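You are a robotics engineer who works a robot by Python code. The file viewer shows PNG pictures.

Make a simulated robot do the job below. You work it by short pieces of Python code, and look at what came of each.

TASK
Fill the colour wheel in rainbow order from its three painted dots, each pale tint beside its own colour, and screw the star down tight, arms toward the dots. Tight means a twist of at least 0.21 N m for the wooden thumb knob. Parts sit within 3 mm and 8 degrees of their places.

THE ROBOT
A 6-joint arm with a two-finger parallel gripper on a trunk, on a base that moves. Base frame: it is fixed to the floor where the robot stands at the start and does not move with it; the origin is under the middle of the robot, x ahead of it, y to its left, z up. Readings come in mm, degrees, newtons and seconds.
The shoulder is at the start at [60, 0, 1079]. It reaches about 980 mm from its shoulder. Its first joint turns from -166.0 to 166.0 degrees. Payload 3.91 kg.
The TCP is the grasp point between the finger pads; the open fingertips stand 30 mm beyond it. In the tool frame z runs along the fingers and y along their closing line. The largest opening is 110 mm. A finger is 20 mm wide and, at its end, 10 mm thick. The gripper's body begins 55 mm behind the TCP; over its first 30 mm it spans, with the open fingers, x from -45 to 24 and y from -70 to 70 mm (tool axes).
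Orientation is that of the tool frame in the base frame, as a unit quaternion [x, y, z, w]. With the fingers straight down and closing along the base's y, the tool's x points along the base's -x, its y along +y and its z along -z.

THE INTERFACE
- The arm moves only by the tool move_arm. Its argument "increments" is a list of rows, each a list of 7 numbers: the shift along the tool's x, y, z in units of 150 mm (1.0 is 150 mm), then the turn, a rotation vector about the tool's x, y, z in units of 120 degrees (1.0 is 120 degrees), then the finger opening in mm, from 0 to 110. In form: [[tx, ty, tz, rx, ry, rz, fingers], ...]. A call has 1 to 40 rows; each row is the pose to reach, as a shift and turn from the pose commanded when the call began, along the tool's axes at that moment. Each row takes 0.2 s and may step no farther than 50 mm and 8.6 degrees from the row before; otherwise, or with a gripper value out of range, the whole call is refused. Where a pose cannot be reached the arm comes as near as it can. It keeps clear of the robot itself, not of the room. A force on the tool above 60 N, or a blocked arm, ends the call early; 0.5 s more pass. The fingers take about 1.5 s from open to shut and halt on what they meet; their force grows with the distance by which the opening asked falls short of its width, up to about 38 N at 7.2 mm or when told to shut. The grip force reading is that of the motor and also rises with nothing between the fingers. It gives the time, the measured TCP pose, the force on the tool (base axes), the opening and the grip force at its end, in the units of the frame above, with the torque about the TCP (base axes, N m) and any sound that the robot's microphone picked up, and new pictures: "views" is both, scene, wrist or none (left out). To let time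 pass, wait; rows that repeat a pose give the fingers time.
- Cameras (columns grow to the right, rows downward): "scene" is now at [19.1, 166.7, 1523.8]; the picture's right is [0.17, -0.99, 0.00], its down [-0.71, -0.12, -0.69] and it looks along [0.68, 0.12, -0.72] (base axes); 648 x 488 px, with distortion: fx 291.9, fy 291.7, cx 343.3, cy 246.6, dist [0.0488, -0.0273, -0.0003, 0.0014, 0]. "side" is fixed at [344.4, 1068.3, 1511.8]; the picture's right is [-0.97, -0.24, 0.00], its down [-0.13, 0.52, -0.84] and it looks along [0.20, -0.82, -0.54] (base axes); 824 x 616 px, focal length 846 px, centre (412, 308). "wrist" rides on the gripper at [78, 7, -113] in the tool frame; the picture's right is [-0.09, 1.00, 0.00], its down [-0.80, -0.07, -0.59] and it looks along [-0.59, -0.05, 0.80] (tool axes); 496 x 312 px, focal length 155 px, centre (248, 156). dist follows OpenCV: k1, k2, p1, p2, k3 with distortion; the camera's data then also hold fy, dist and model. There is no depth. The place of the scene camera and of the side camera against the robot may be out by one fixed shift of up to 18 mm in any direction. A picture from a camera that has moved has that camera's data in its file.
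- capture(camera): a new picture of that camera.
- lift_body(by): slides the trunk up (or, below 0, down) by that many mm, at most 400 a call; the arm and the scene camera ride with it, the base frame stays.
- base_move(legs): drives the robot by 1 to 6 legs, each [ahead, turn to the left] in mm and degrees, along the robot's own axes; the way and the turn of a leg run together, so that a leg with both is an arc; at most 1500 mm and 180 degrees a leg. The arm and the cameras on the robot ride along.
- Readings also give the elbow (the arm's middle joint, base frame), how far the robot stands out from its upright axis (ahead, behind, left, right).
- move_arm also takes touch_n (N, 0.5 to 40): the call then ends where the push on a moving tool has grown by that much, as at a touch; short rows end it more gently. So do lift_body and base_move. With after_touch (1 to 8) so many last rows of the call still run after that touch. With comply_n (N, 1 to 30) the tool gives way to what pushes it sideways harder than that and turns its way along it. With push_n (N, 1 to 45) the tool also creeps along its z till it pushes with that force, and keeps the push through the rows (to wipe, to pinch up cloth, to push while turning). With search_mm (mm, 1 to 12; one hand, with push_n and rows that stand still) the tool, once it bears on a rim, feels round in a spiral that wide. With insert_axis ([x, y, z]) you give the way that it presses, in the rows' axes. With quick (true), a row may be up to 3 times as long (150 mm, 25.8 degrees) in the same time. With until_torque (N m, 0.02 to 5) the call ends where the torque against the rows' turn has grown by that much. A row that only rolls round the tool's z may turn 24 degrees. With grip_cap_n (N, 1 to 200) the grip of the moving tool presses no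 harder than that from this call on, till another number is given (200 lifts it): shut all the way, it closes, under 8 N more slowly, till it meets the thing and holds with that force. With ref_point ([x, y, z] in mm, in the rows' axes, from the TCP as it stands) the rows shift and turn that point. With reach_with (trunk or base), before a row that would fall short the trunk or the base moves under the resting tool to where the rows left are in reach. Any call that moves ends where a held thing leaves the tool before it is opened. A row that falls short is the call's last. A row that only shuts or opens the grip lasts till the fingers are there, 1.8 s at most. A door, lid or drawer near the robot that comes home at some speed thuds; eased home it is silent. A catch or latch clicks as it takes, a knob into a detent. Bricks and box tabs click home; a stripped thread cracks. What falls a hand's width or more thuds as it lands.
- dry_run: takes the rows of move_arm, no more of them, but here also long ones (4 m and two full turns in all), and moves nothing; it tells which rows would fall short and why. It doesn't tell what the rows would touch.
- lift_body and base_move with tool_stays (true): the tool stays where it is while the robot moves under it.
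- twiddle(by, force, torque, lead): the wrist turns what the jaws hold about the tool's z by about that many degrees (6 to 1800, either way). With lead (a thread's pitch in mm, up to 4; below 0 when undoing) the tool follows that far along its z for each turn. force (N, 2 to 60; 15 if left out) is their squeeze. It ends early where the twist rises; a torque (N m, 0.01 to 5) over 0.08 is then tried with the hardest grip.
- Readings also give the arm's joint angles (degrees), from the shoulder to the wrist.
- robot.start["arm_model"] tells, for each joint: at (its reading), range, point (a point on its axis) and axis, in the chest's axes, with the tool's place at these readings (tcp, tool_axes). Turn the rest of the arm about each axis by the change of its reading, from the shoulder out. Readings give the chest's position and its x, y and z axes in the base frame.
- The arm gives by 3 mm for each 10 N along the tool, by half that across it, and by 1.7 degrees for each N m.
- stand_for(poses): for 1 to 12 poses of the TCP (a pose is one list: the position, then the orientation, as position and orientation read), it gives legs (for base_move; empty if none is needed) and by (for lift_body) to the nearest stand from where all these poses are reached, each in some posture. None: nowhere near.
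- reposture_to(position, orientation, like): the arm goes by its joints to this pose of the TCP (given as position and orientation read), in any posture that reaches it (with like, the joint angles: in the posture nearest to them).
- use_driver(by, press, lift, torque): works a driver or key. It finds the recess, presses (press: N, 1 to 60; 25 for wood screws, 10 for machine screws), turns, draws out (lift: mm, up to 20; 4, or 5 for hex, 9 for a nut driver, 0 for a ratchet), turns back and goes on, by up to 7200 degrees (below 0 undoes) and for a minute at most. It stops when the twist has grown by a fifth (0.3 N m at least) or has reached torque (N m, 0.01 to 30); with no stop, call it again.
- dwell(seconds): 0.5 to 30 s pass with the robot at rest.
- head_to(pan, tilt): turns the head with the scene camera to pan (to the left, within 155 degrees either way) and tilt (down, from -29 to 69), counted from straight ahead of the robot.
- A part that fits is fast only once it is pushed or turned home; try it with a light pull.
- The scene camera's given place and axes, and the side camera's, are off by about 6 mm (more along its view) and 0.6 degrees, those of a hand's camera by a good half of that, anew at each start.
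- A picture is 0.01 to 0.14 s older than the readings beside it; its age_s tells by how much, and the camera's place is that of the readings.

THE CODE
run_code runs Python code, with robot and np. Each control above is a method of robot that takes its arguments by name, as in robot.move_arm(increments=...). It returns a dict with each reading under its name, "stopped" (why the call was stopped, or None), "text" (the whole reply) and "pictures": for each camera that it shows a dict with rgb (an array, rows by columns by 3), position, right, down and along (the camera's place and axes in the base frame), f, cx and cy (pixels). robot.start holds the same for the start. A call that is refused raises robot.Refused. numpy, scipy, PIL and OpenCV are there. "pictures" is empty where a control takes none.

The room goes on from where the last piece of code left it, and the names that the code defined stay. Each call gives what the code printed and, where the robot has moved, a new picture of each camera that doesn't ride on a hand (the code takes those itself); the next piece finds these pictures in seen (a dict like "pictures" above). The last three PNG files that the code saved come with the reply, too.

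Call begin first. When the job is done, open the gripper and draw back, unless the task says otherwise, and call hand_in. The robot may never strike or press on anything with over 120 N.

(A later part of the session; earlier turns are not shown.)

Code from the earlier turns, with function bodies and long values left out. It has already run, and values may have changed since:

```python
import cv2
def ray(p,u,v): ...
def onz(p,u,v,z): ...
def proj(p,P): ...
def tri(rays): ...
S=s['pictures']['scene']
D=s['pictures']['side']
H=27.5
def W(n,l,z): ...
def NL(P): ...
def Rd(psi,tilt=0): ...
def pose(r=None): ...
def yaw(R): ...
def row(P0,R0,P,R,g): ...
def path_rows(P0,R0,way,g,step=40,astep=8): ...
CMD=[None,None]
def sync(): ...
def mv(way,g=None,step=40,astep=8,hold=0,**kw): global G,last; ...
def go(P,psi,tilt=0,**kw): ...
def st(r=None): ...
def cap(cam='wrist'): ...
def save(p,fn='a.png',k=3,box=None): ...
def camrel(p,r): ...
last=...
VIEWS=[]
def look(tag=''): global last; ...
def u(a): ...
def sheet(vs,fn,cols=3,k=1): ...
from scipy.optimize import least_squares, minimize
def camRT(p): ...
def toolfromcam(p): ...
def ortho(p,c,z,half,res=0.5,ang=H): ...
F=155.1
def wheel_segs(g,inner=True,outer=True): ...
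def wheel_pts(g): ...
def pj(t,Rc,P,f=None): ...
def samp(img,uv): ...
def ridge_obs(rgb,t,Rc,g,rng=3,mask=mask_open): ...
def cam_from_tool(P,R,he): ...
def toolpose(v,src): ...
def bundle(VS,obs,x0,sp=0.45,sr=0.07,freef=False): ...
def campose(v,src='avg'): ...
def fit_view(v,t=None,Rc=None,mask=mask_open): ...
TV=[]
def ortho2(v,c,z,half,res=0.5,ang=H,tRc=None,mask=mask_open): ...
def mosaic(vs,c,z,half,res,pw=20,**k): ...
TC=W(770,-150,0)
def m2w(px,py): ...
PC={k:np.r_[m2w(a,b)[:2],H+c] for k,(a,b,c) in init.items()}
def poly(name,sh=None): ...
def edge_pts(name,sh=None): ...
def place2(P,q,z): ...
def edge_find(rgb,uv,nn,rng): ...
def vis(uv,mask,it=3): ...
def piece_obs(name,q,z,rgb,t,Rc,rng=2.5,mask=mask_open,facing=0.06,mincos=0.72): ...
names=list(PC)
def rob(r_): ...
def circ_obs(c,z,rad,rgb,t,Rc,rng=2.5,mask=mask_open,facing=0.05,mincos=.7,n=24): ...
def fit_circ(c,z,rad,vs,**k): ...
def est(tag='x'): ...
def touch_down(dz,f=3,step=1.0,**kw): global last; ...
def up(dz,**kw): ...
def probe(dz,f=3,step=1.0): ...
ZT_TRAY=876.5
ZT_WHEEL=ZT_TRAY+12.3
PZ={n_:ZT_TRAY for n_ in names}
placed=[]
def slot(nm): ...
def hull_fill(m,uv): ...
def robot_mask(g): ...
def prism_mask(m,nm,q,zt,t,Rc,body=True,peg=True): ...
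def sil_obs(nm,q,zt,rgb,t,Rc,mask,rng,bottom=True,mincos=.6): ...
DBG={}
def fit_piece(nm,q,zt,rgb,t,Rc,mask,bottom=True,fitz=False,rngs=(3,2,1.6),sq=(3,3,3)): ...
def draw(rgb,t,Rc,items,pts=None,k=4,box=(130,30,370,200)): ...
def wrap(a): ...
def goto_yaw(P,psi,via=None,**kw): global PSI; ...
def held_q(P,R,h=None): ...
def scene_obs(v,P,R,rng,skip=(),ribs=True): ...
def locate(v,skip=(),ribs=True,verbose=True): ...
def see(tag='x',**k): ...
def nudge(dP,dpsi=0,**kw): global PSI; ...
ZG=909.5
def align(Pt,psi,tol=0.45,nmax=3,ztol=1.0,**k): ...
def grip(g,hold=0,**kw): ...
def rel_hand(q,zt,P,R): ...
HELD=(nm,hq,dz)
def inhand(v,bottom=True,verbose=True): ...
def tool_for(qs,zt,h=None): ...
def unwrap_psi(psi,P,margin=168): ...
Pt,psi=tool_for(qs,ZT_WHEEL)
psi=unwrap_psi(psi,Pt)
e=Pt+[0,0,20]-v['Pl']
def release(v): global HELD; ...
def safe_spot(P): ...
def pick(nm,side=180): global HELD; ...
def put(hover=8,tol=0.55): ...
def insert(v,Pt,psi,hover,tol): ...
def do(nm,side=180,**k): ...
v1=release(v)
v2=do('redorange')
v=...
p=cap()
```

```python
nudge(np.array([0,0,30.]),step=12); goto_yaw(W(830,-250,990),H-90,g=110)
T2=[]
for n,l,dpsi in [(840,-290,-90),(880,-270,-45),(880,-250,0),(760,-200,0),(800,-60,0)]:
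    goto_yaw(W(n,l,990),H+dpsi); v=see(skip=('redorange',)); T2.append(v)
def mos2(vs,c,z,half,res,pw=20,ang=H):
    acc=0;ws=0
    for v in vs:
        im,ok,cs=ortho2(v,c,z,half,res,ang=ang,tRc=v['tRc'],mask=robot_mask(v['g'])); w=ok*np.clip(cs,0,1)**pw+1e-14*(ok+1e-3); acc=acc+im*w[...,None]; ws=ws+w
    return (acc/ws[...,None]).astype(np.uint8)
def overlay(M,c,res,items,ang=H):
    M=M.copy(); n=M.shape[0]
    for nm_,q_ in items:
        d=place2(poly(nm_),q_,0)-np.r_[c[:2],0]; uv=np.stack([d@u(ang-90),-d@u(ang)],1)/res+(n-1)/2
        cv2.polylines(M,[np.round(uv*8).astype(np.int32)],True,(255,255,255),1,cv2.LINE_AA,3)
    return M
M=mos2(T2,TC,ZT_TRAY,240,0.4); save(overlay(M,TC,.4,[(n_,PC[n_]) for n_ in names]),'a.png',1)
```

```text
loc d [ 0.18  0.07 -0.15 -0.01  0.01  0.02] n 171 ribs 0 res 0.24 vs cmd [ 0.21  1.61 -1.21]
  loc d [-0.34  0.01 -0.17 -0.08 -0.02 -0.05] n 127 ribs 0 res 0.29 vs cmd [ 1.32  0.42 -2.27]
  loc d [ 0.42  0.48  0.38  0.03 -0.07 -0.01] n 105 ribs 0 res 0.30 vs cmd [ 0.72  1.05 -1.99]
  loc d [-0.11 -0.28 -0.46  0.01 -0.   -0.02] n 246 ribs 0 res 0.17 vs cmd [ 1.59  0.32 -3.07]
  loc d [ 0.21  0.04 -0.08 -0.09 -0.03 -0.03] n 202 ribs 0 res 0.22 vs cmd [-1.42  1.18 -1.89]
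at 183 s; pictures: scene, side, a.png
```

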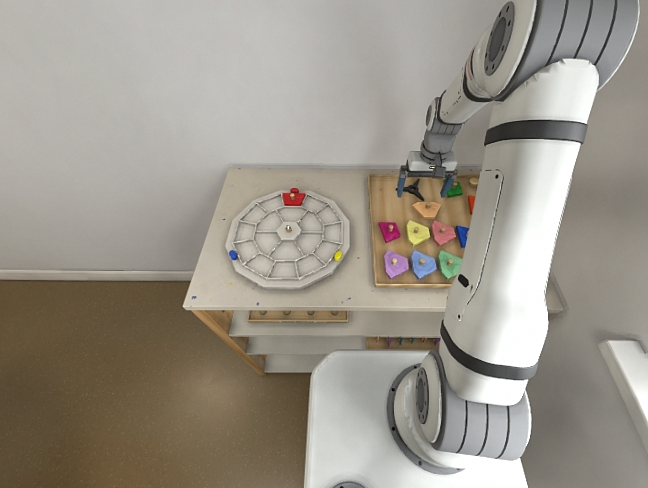

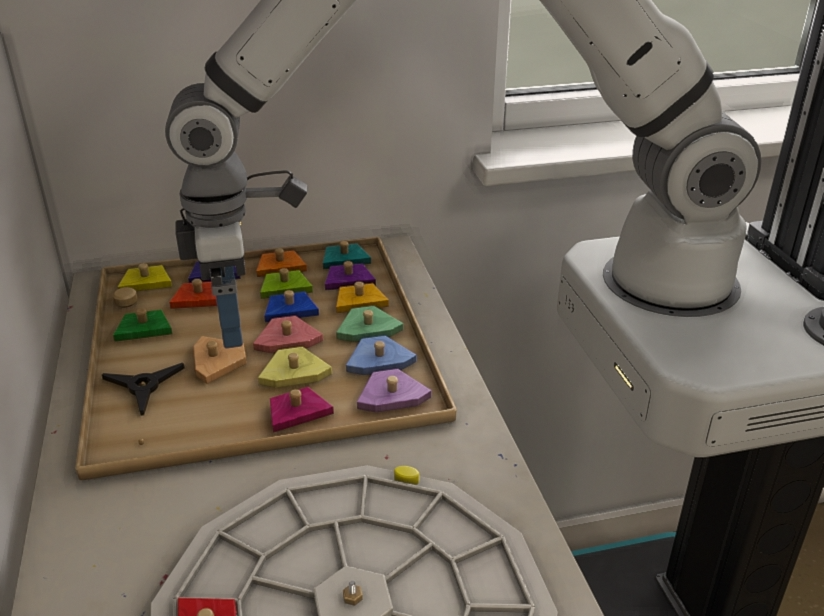

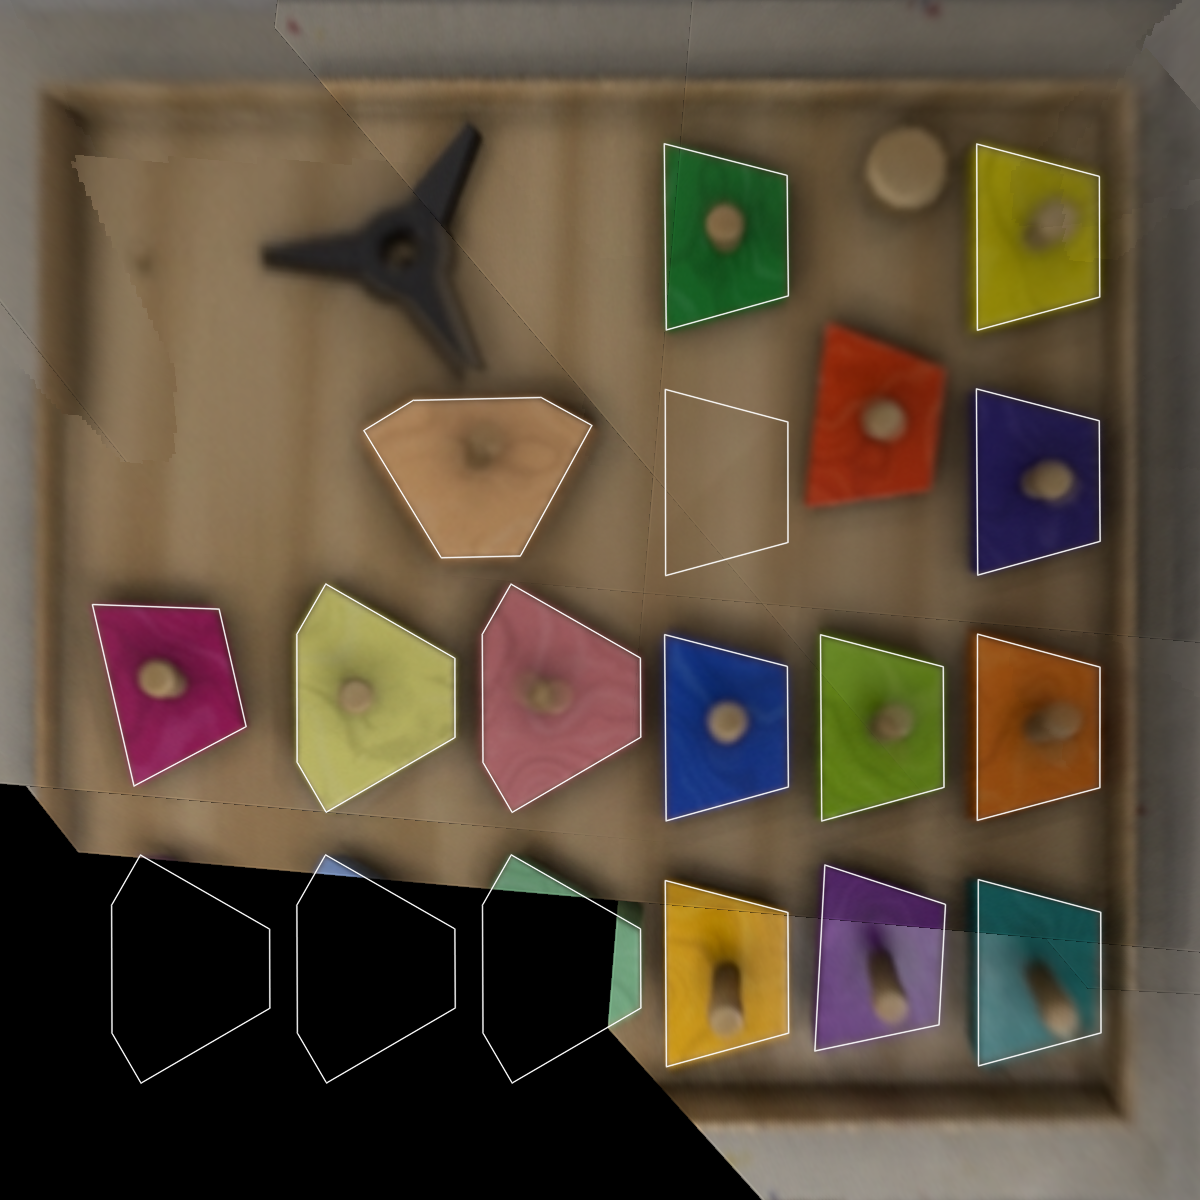

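```python
def refit(nm,q,vs,rngs=(4,2.5,1.6),z=None):
    z=z or PZ[nm]; x=np.array(q,float)
    for rng in rngs:
        ob=[]
        for v in vs:
            t,Rc=v['tRc']; m=robot_mask(v['g']); prism_mask(m,nm,x,z,t,Rc,body=False)
            P2,dz,o,nn=sil_obs(nm,x,z,v['p']['rgb'],t,Rc,m,rng,False,.7)
            if len(o): ob.append((t,Rc,P2,o,nn))
        f=lambda x:np.concatenate([((pj(t,Rc,place2(P2,x,z))-o)*nn).sum(1) for t,Rc,P2,o,nn in ob])
        r_=least_squares(f,x,loss='soft_l1',f_scale=.3); x=r_.x
    return x,r_.fun.std(),len(r_.fun)
x,sd,n=refit('redorange',np.r_[m2w(878,423)[:2],H+83],T2); print(x,sd,n); PC['redorange']=x
def body_col(nm,v,inset=3.):
    P2,N2=edge_pts(nm); t,Rc=v['tRc']; m=robot_mask(v['g']); prism_mask(m,nm,PC[nm],PZ[nm],t,Rc,body=False)
    uv=pj(t,Rc,place2(P2-N2*inset,PC[nm],PZ[nm])); uv=uv[vis(uv,m,2)]
    return np.stack([samp(v['p']['rgb'][...,c].astype(float),uv) for c in range(3)],1)
COL={}
for n_ in names:
    if n_ in placed: continue
    vs=T2 if n_=='redorange' else TV
    for v in vs: v.setdefault('g',110)
    c=np.concatenate([body_col(n_,v) for v in vs if np.linalg.norm(v['tRc'][0][:2]-PC[n_][:2])<130]); c=c/np.linalg.norm(c,axis=1)[:,None]; COL[n_]=np.median(c,0)
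def check_there(nm,v):
    c=body_col(nm,v); c=c/np.linalg.norm(c,axis=1)[:,None]; d=np.linalg.norm(c-COL[nm],axis=1)
    t,Rc=v['tRc']; m=robot_mask(v['g']); prism_mask(m,nm,PC[nm],PZ[nm],t,Rc,body=False)
    x,sd,n,rs=fit_piece(nm,PC[nm],PZ[nm],v['p']['rgb'],t,Rc,m,False,sq=(1,1,1)); e=x[:3]-PC[nm]
    print('  check',nm,'col %.2f %.2f'%(np.median(d),np.percentile(d,90)),'fit',e,n)
    assert np.median(d)<0.2 and n>=8 and np.abs(e[:2]).max()<1.6 and abs(e[2])<2,'piece not where expected'
def pick(nm,side=180):
    global HELD
    q=PC[nm]; P=np.r_[q[:2],985]
    psi=unwrap_psi(q[2]-side,P)
    goto_yaw(safe_spot(P),psi,g=34)
    mv([(P-[0,0,20],Rd(psi)),(np.r_[q[:2],940],Rd(psi))],step=30); v=see(verbose=False); check_there(nm,v)
    e=np.r_[q[:2],940]-v['Pl']; assert np.linalg.norm(e)<5,e
    r=mv([(CMD[0]+e+[0,0,ZG-940],CMD[1])],step=9,touch_n=6); assert not r['stopped']
    for i in range(3):
        v=see(verbose=False); e=np.r_[q[:2],ZG]-v['Pl']
        if abs(e@u(psi+90))<0.7 and abs(e@u(psi))<1.2 and -1.5<e[2]<1.3: break
        if i<2: nudge(e*.7)
    grip(0); w=last['grip_width']; assert 10.5<w<13.5,w
    v=see(skip=(nm,),verbose=False); hq,dz=rel_hand(PC[nm],PZ[nm],v['Pl'],v['Rl'])
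    print('picked',nm,'w',w,'in hand',hq,'%.1f'%dz,'F',last['contact_force']); hq[1]=0; HELD=(nm,hq,dz)
    nudge(np.array([0,0,25.]),step=12); 
    mv([(np.r_[CMD[0][:2],970],CMD[1]),(safe_spot(np.r_[CMD[0][:2],985]),CMD[1])])
    assert 10.5<last['grip_width']<13.5
v2=do('redorange'); save(v2['p'],'a.png',3)
```

```text
[866.58 156.81 110.55] 0.26141520580415567 136
  check redorange col 0.05 0.09 fit [0.32 0.07 0.07] 20
picked redorange w 11.7 in hand [  0.55  -0.52 179.74] 34.2 F [0.4, -0.4, 0.4]
  inhand [  0.13  -0.32 179.68] prior [  0.55   0.   179.74] [0.08 0.11 0.21] 32 0.15
  hover err [ 0.16 -0.45  0.39] -0.20 tries 0
probe True [621.44 607.34 923.02] xy err [0.57 1.17] [-0.5, -0.3, 1.1] [0.1, 0.2, -0.1]
  seat err [ 0.8   0.3  -0.03]
 released redorange off slot (hand) [0.72 0.3 ] 0.23 (seen) [1.19 0.08] -0.01 29
at 210 s; pictures: scene, side, a.png
```

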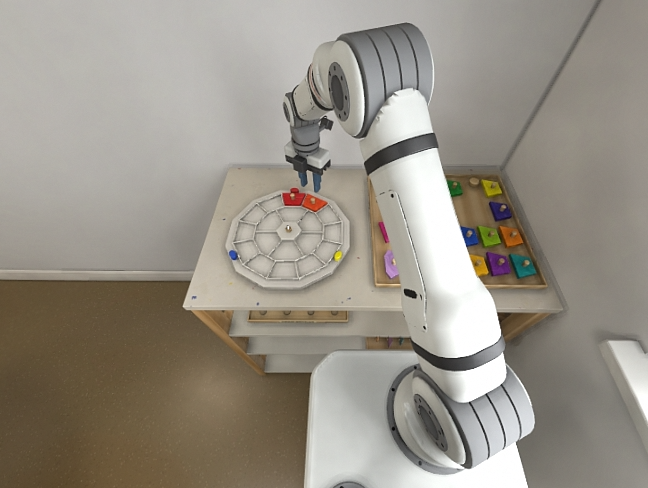

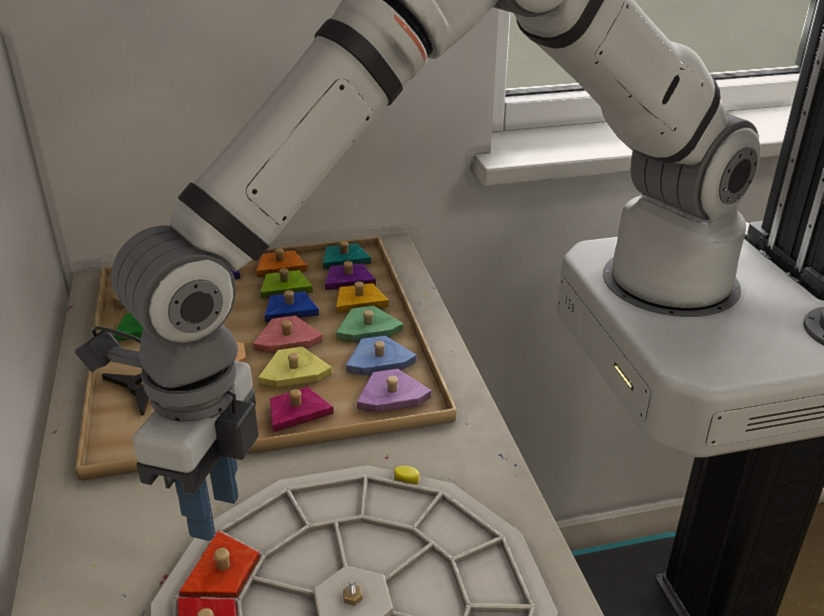

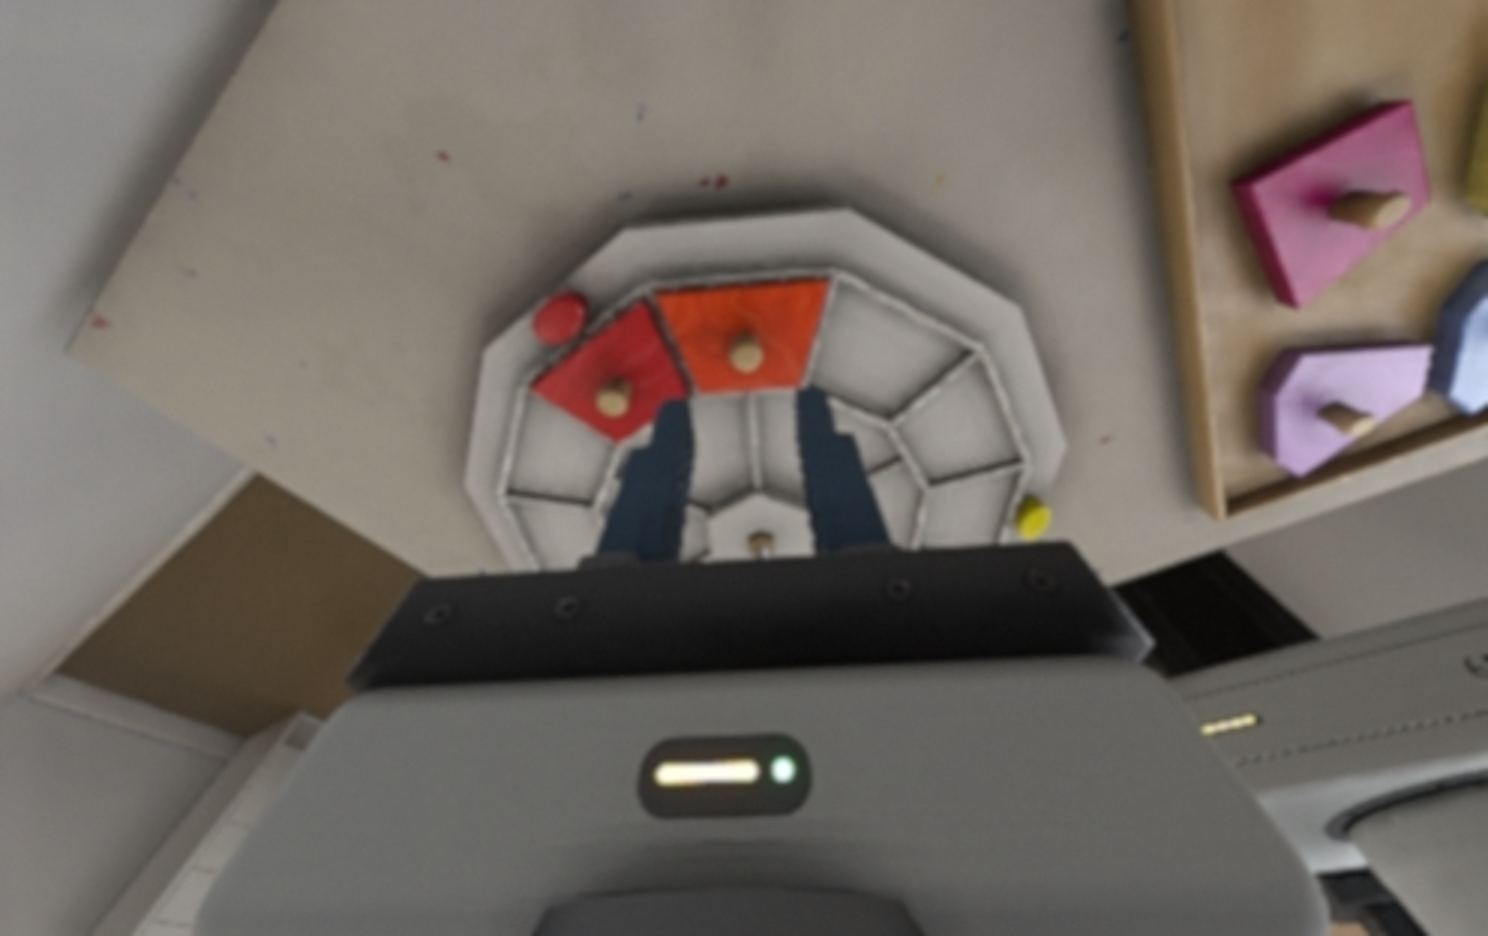

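```python
def hray(p,uu,vv):
    o,d=ray(p,uu,vv); o=o.copy(); o[2]=0; d=d.copy(); d[2]=0; return o,d/np.linalg.norm(d)
def wray(v,uu,vv):
    t,Rc=v['tRc']; d=Rc@np.array([(uu-247.5)/F,(vv-155.5)/F,1]); return t.copy(),d/np.linalg.norm(d)
def hz(r_):
    o,d=r_; o=o.copy(); o[2]=0; d=d.copy(); d[2]=0; return o,d/np.linalg.norm(d)
rs=[hray(S,415,100),hray(D,38,160),hz(wray(TV[2],1050-992,210)),hz(wray(TV[3],75,585-312)),hz(wray(TV[9],455,176))]
P,e=tri(rs); print(NL(P),e)
P,e=tri(rs[2:]); print(NL(P),e)
```

```text
[1048.85 -417.94    0.  ] [6.329360453024627, 0.6506760575397266, 3.919197960668214, 4.24841964598879, 5.270526394668877]
[1037.21 -402.93    0.  ] [1.59261858584415, 2.728161501200063, 1.2114854837609386]
at 210 s; pictures: none, as the robot has not moved
```

```python
goto_yaw(W(719,-280,985),H-90); print(NL(pose()[0]),last['stands out'])
goto_yaw(W(900,-280,985),H-90); print(NL(pose()[0]),last['stands out'])
goto_yaw(W(621,-280,985),H-90); print(NL(pose()[0]),last['stands out'])
```

```text
[ 720.8  -278.61  984.3 ] [576.0, 260.0, 263.0, 336.0]
[ 901.11 -280.03  984.7 ] [753.0, 260.0, 263.0, 332.0]
[ 622.88 -278.93  982.1 ] [478.0, 260.0, 263.0, 339.0]
at 219 s; pictures: scene, side
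```

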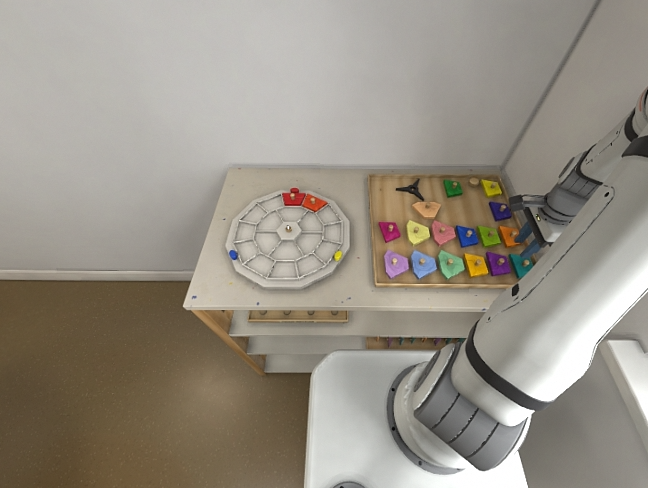

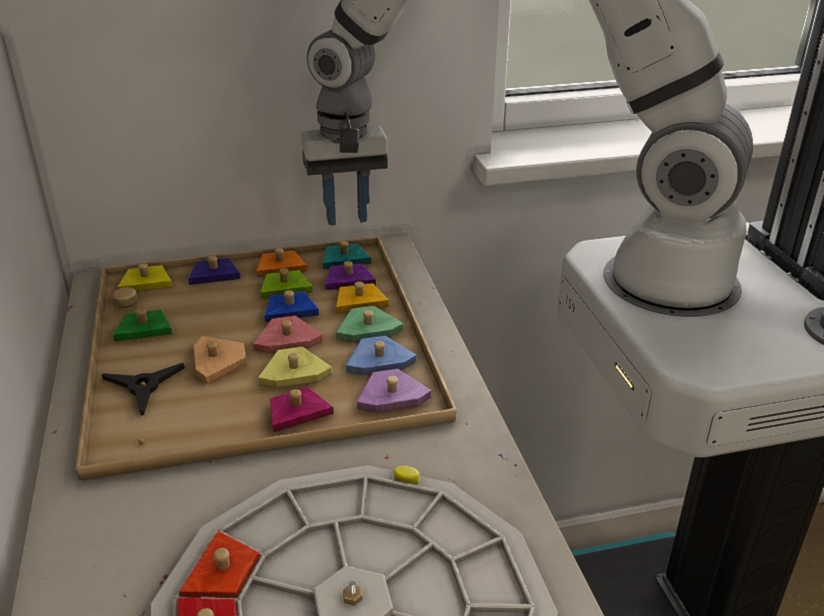

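```python
vs=[do('orange'),do('amber')]; sheet(vs,'a.png',2,1.5)
```

```text
check orange col 0.03 0.08 fit [ 0.08 -0.12  0.21] 18
picked orange w 11.5 in hand [ -0.21   0.06 179.79] 32.6 F [-0.3, 1.0, -0.2]
  inhand [ -1.07  -0.33 179.9 ] prior [ -0.21   0.   179.79] [0.09 0.11 0.22] 32 0.18
  hover err [ 0.4  -0.28  0.87] 0.20 tries 1
probe False [600.02 545.17 921.03] xy err [0.38 0.47] [2.1, 1.0, 2.5] [1.7, 2.5, 2.1]
  seat err [-0.67 -0.35 -0.78]
 released orange off slot (hand) [-0.7 -0.3] -0.18 (seen) [ 0.87 -0.8 ] -0.30 31
  check amber col 0.07 0.16 fit [ 0.14 -0.43 -0.08] 20
picked amber w 12.1 in hand [  0.01  -0.11 179.97] 32.6 F [0.7, 0.5, 0.1]
  inhand [ -0.49  -0.42 179.74] prior [  0.01   0.   179.97] [0.13 0.09 0.22] 31 0.24
  hover err [-0.21  0.43  0.37] 0.03 tries 3
probe True [553.58 501.36 922.48] xy err [-0.52  0.89] [-1.0, 2.8, 0.3] [-0.6, 3.0, 1.0]
  seat err [ 0.13 -0.42  0.8 ]
 released amber off slot (hand) [ 0.04 -0.22] 0.18 (seen) [ 0.61 -0.8 ] 0.40 30
at 275 s; pictures: scene, side, a.png
```

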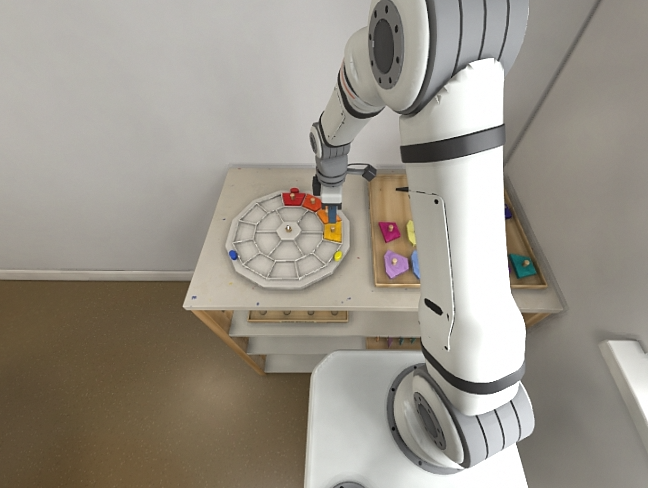

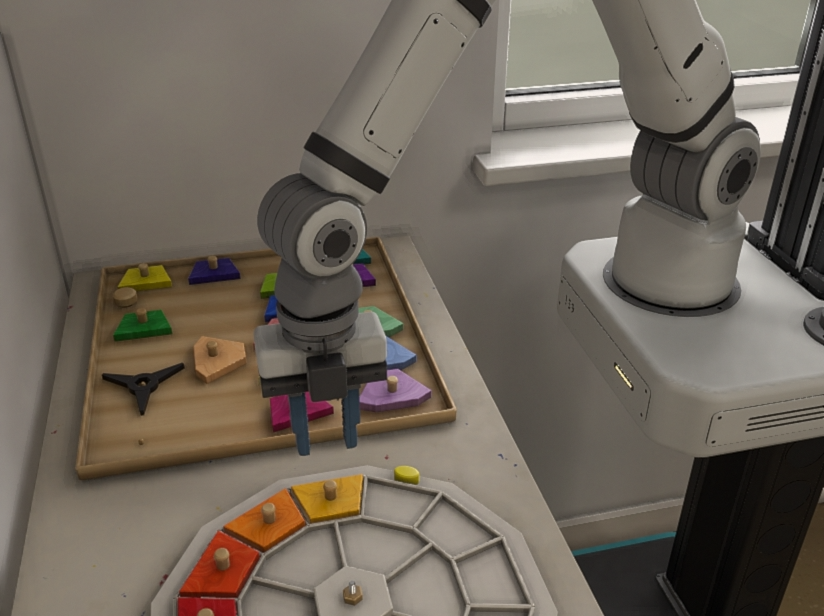

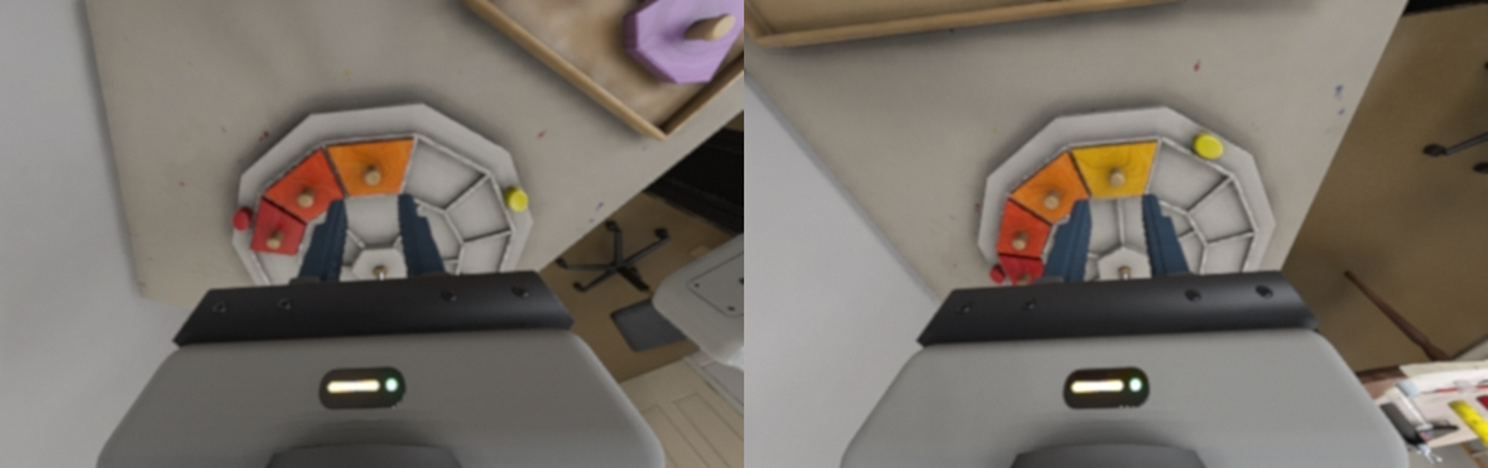

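```python
for n_ in placed: PC[n_][:2]+=0.5*u(PC[n_][2])[:2]
def do(nm,side=180,**k):
    global HELD
    pick(nm,side); hq=HELD[1]; hq[0]-=0.5; hq[1]=-0.3
    v,ok=put(**k)
    assert ok,'not seated'
    return release(v)
vs=[do('yellow'),do('lime'),do('green')]; sheet(vs,'a.png',2,1.5)
```

```text
check yellow col 0.05 0.09 fit [-0.36 -0.03 -0.16] 19
picked yellow w 11.7 in hand [ -0.19   0.45 179.86] 32.5 F [-0.9, 0.2, 0.6]
  inhand [ -1.18  -0.29 179.43] prior [ -0.69  -0.3  179.86] [0.13 0.07 0.21] 32 0.24
  hover err [-0.44 -0.13  0.55] -0.03 tries 1
probe True [491.64 489.09 921.02] xy err [1.74 0.56] [-0.3, -0.1, 1.4] [-0.8, -0.6, 0.9]
  seat err [ 0.47  0.56 -0.19]
 released yellow off slot (hand) [0.6  0.53] 0.05 (seen) [ 0.8  -0.36] 0.02 30
  check lime col 0.06 0.10 fit [-0.1   0.17  0.14] 20
picked lime w 11.8 in hand [  0.02   0.12 179.8 ] 33.1 F [-0.1, 0.0, 0.4]
  inhand [ -0.68  -0.47 179.48] prior [ -0.48  -0.3  179.8 ] [0.11 0.09 0.21] 32 0.16
  hover err [-0.35 -0.16 -0.8 ] -0.01 tries 0
probe True [428.92 508.38 921.72] xy err [0.81 0.91] [-0.6, 0.7, 0.8] [0.8, 1.4, 0.7]
  seat err [ 0.09  0.8  -0.38]
 released lime off slot (hand) [0.15 0.87] 0.01 (seen) [-1.16 -0.62] 0.10 30
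  check green col 0.06 0.13 fit [-0.16  0.75 -0.36] 21
picked green w 11.7 in hand [  0.86  -0.64 179.98] 33.0 F [0.7, -0.2, -0.1]
  inhand [  0.19  -0.45 178.36] prior [  0.36  -0.3  179.98] [0.13 0.13 0.31] 31 0.40
  hover err [ 0.32  0.19 -0.83] -0.10 tries 0
probe True [384.67 555.84 926.26] xy err [1.62 1.35] [2.2, 1.0, 1.5] [2.4, 0.6, 1.6]
  seat err [-0.19  0.55  4.1 ]
Traceback (most recent call last):
  File "code33", line 9, in <module>
    vs=[do('yellow'),do('lime'),do('green')]; sheet(vs,'a.png',2,1.5)
                                ~~^^^^^^^^^
  File "code33", line 7, in do
    assert ok,'not seated'
           ^^
AssertionError: not seated
at 349 s; pictures: scene, side
```

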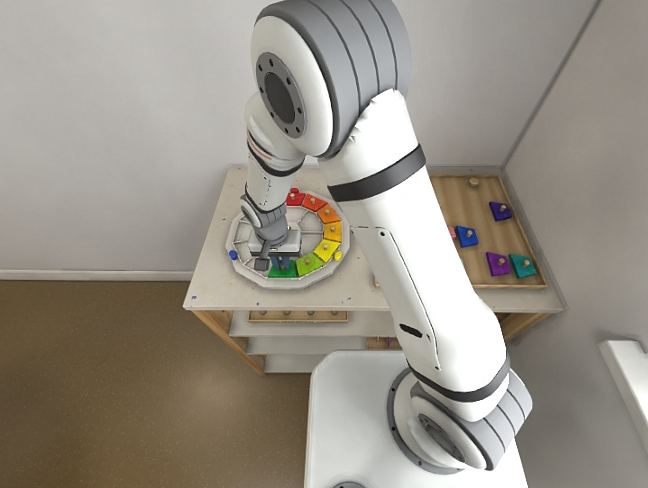

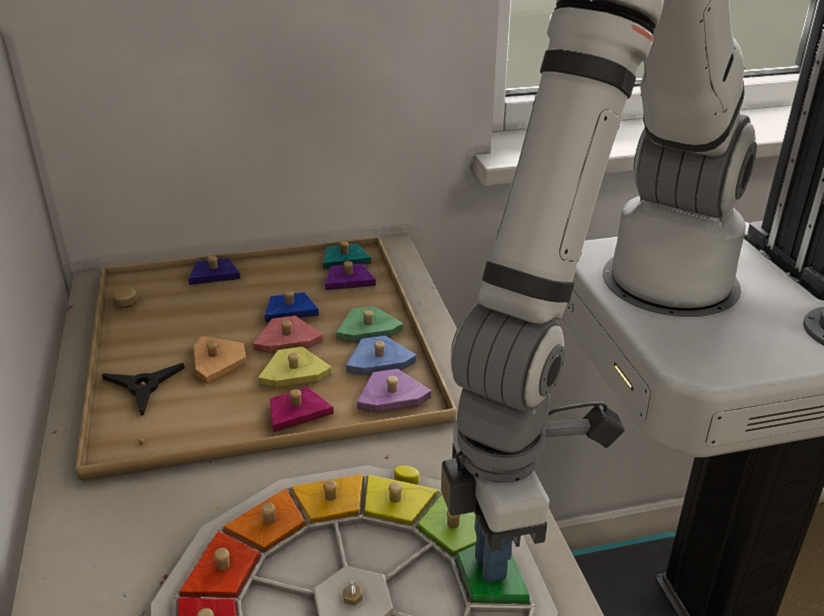

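```python
va=VIEWS[-1]
nudge(np.array([0,0,6.]),step=3); v=see(); h,x=inhand(v); im1=draw(v['p']['rgb'],*v['tRc'],[('green',x[:3],x[3],(255,255,255))],DBG['o'],k=7,box=(150,60,350,190))
save(im1,'a.png',1); save(va['p'],'b.png',7,(150,60,350,190))
nudge(np.array([0,0,25.]),step=13); v=see(); h,x=inhand(v)
```

```text
loc d [-0.08  0.15 -0.77  0.01  0.01 -0.02] n 46 ribs 27 res 0.56 vs cmd [ 0.23 -0.08 -0.08]
  inhand [ -1.61  -0.09 179.84] prior [  0.36  -0.3  179.98] [0.1  0.12 0.22] 30 0.27
  loc d [-0.56  0.39 -0.72  0.01  0.03 -0.05] n 72 ribs 37 res 0.42 vs cmd [ 0.61 -0.77 -0.43]
  inhand [  0.84  -0.52 178.88] prior [  0.36  -0.3  179.98] [0.11 0.15 0.28] 31 0.39
at 352 s; pictures: scene, side, a.png, b.png
```

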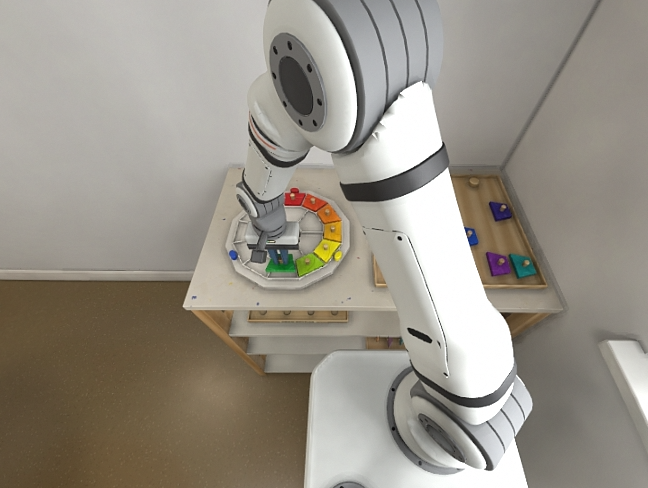

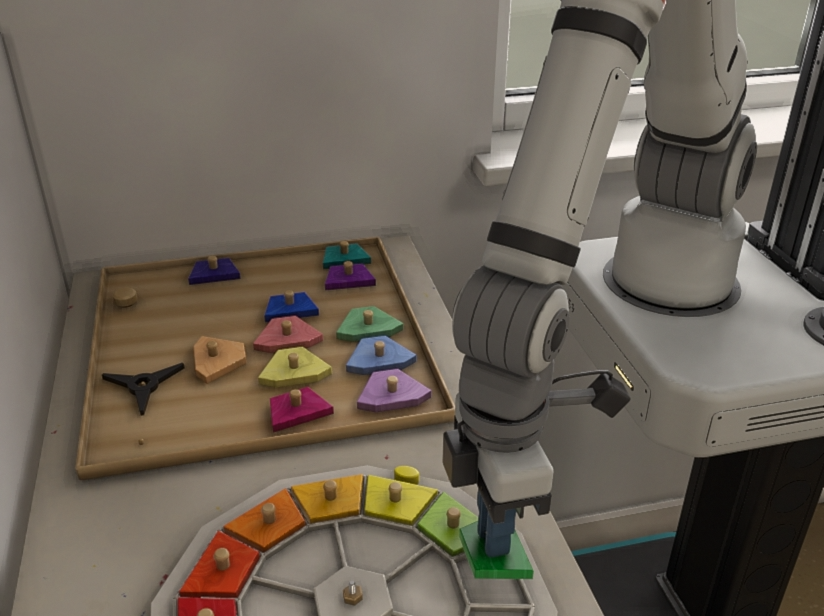

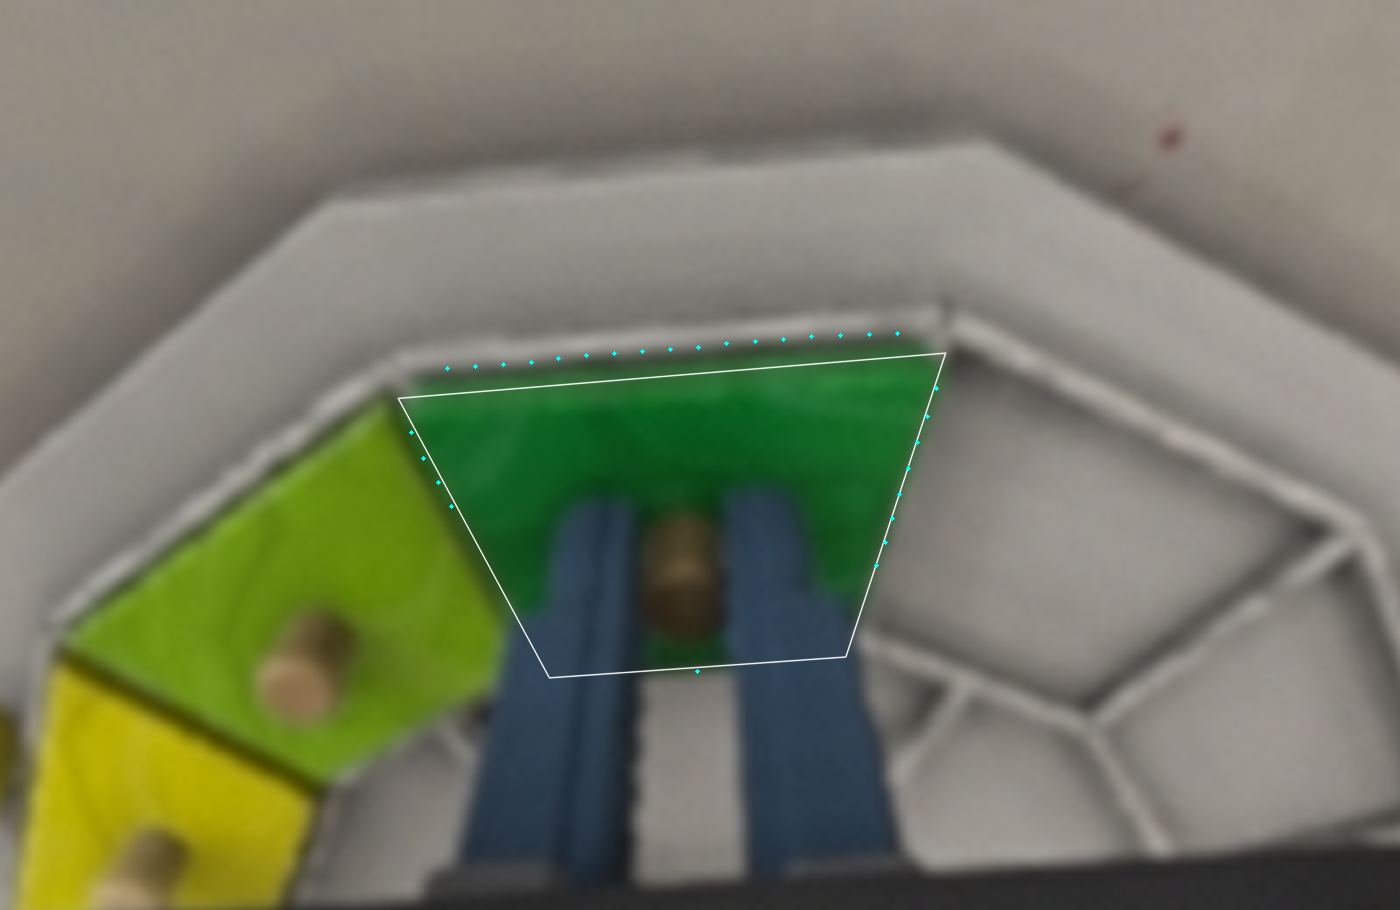

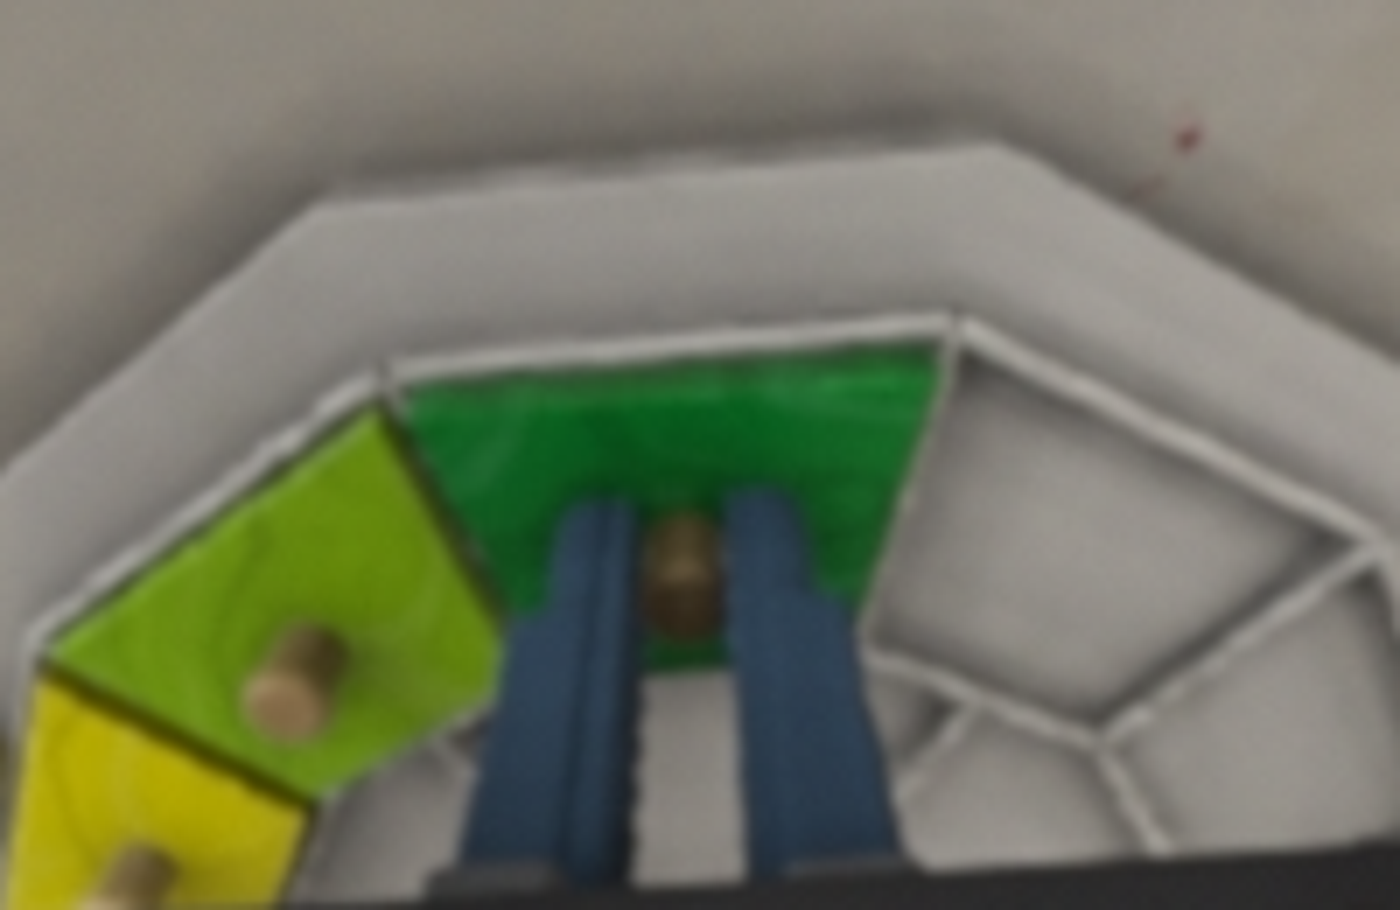

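```python
RB=-0.6
def seat(Pt,psi,hover,tol,v):
    for k in range(4):
        v,ok=insert(v,Pt,psi,hover,tol)
        if ok: return v,True
        Fl=np.array(robot.dwell(seconds=1.0)['contact_force']); Fl[2]=0; print('  caught, side force',Fl)
        if np.linalg.norm(Fl)<0.7: return v,False
        Pt=Pt+0.7*Fl/np.linalg.norm(Fl)
        nudge(np.array([0,0,hover+4-(v['Pl'][2]-Pt[2])]),step=3); v=see(verbose=False)
    return v,False
def aim():
    qs=slot(HELD[0]); Pt,psi=tool_for(qs,ZT_WHEEL); psi=unwrap_psi(psi,Pt)
    return Pt+RB*u(psi+180),psi
def put(hover=8,tol=0.55):
    Pt,psi=aim()
    goto_yaw([*Pt[:2],985],psi); goto_yaw(Pt+[0,0,hover+22],psi); v=see(verbose=False); h,x=inhand(v)
    d=h-HELD[1]; d[2]=wrap(d[2]); assert np.abs(d[:2]).max()<1.8 and abs(d[2])<2.2, d
    return seat(Pt,psi,hover,tol,v)
Pt,psi=aim(); v,ok=seat(Pt,psi,8,.55,v); assert ok
v=release(v); save(v['p'],'a.png',3)
```

```text
hover err [0.13 0.05 0.67] -0.07 tries 2
probe True [385.49 554.5  921.61] xy err [ 1.34 -0.14] [-0.1, 0.0, 0.3] [-0.5, -0.3, 0.6]
  seat err [ 0.08 -0.38 -0.42]
 released green off slot (hand) [0.54 0.06] 0.05 (seen) [-0.4   0.29] -0.15 30
at 362 s; pictures: scene, side, a.png
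```

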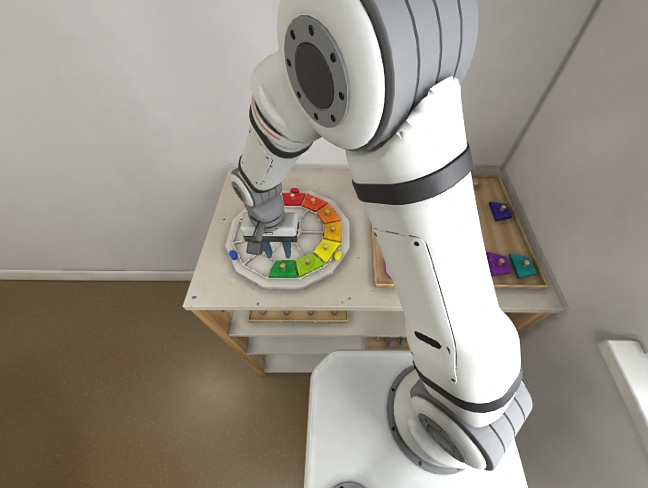

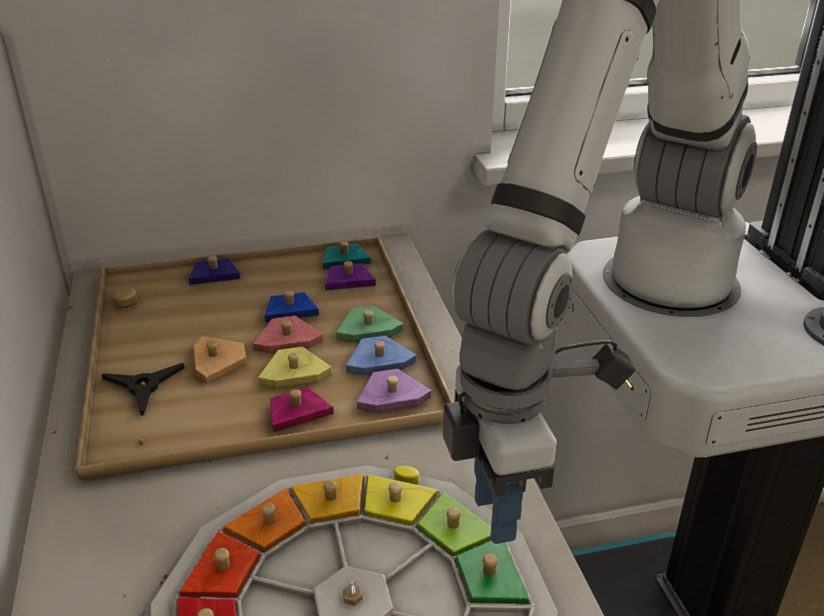

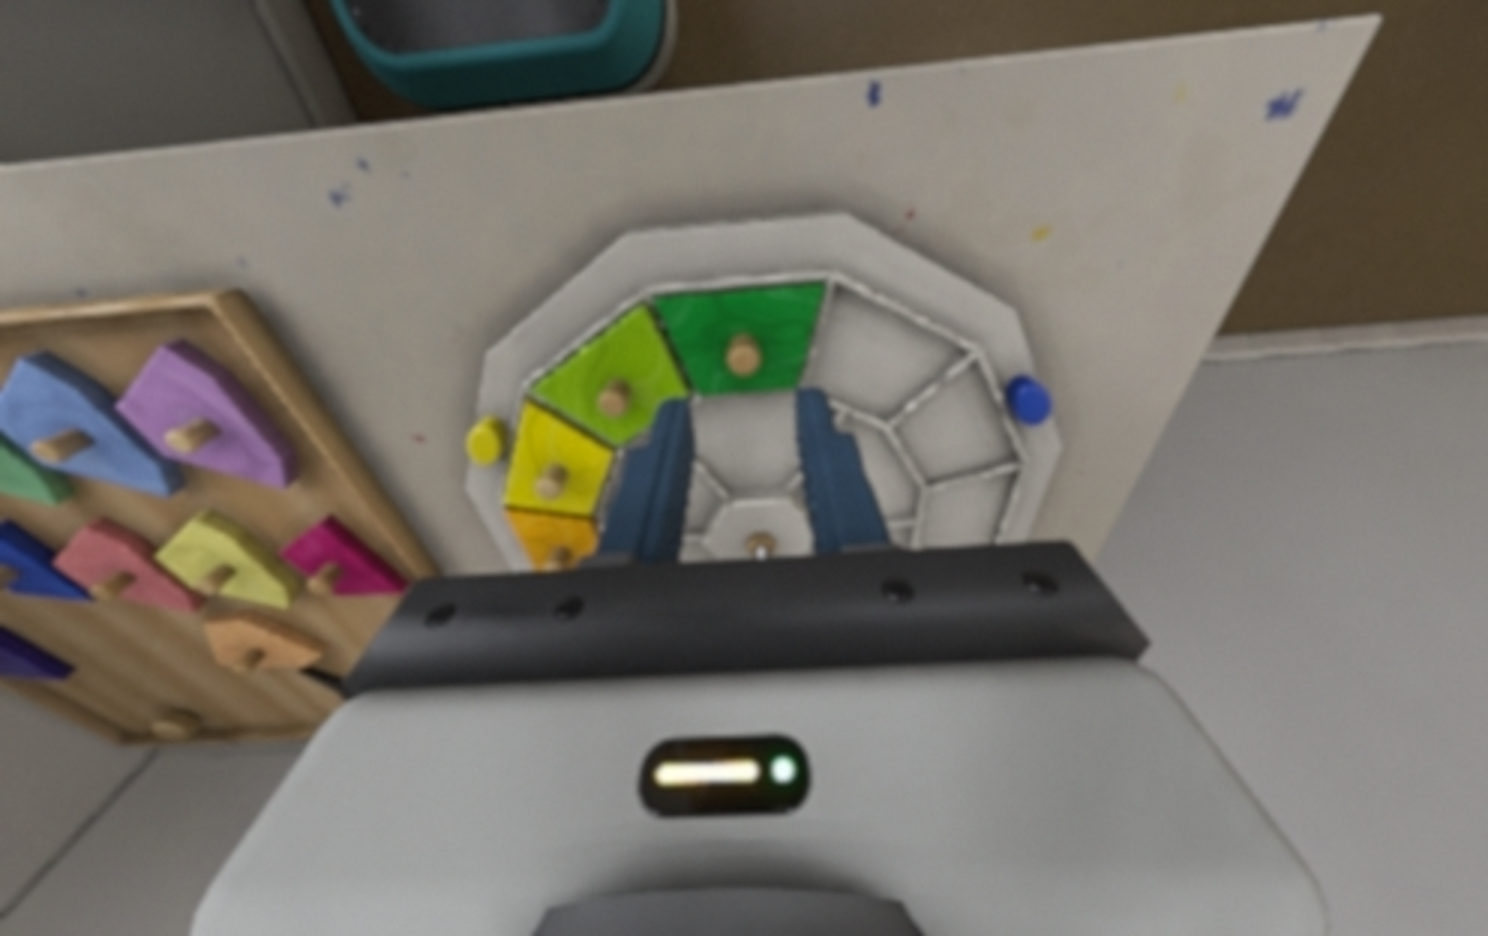

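```python
vs=[do('teal'),do('blue'),do('indigo')]; sheet(vs,'a.png',2,1.5)
```

```text
check teal col 0.05 0.14 fit [ 0.07 -0.01  0.29] 20
picked teal w 11.8 in hand [  0.08  -0.54 179.98] 32.6 F [-0.9, 0.1, -0.6]
  inhand [  0.11  -0.86 179.32] prior [ -0.42  -0.3  179.98] [0.09 0.12 0.24] 32 0.30
  hover err [ 0.1  -0.17  1.19] 0.04 tries 2
probe True [371.5  617.97 920.43] xy err [-0.74  0.14] [0.3, 0.5, 0.8] [-1.0, -0.4, 0.6]
  seat err [ 0.11  0.52 -0.41]
 released teal off slot (hand) [0.67 0.48] 0.05 (seen) [-0.7   1.28] 0.16 28
  check blue col 0.08 0.11 fit [-0.34  0.76 -0.16] 21
picked blue w 11.9 in hand [ -0.52  -0.03 179.89] 32.8 F [0.5, -0.2, -0.5]
  inhand [ -0.15  -0.8  178.93] prior [ -1.02  -0.3  179.89] [0.1  0.1  0.25] 32 0.29
  hover err [-0.23 -0.03  1.46] -0.09 tries 1
probe True [392.09 679.85 921.92] xy err [0.5  0.71] [-0.6, -0.3, 1.8] [0.3, 0.0, 1.0]
  seat err [ 0.22  1.29 -0.42]
 released blue off slot (hand) [0.69 1.04] 0.08 (seen) [0.06 1.88] 0.06 30
  check indigo col 0.05 0.12 fit [-0.05 -0.18 -0.3 ] 19
Traceback (most recent call last):
  File "code29", line 43, in pick
    v=see(skip=(nm,),verbose=False); hq,dz=rel_hand(PC[nm],PZ[nm],v['Pl'],v['Rl'])
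  File "code21", line 41, in see
    v=est(tag); v['held']=HELD; locate(v,**k); return v
                                ~~~~~~^^^^^^^
  File "code21", line 33, in locate
    Ps,o,nn,w,nr=scene_obs(v,*tp(x),rng,skip,ribs)
                 ~~~~~~~~~^^^^^^^^^^^^^^^^^^^^^^^^
  File "code21", line 28, in scene_obs
    return np.concatenate(Ps),np.concatenate(os_),np.concatenate(ns),np.concatenate(ws),nr
           ~~~~~~~~~~~~~~^^^^
ValueError: need at least one array to concatenate
at 425 s; pictures: scene, side
```

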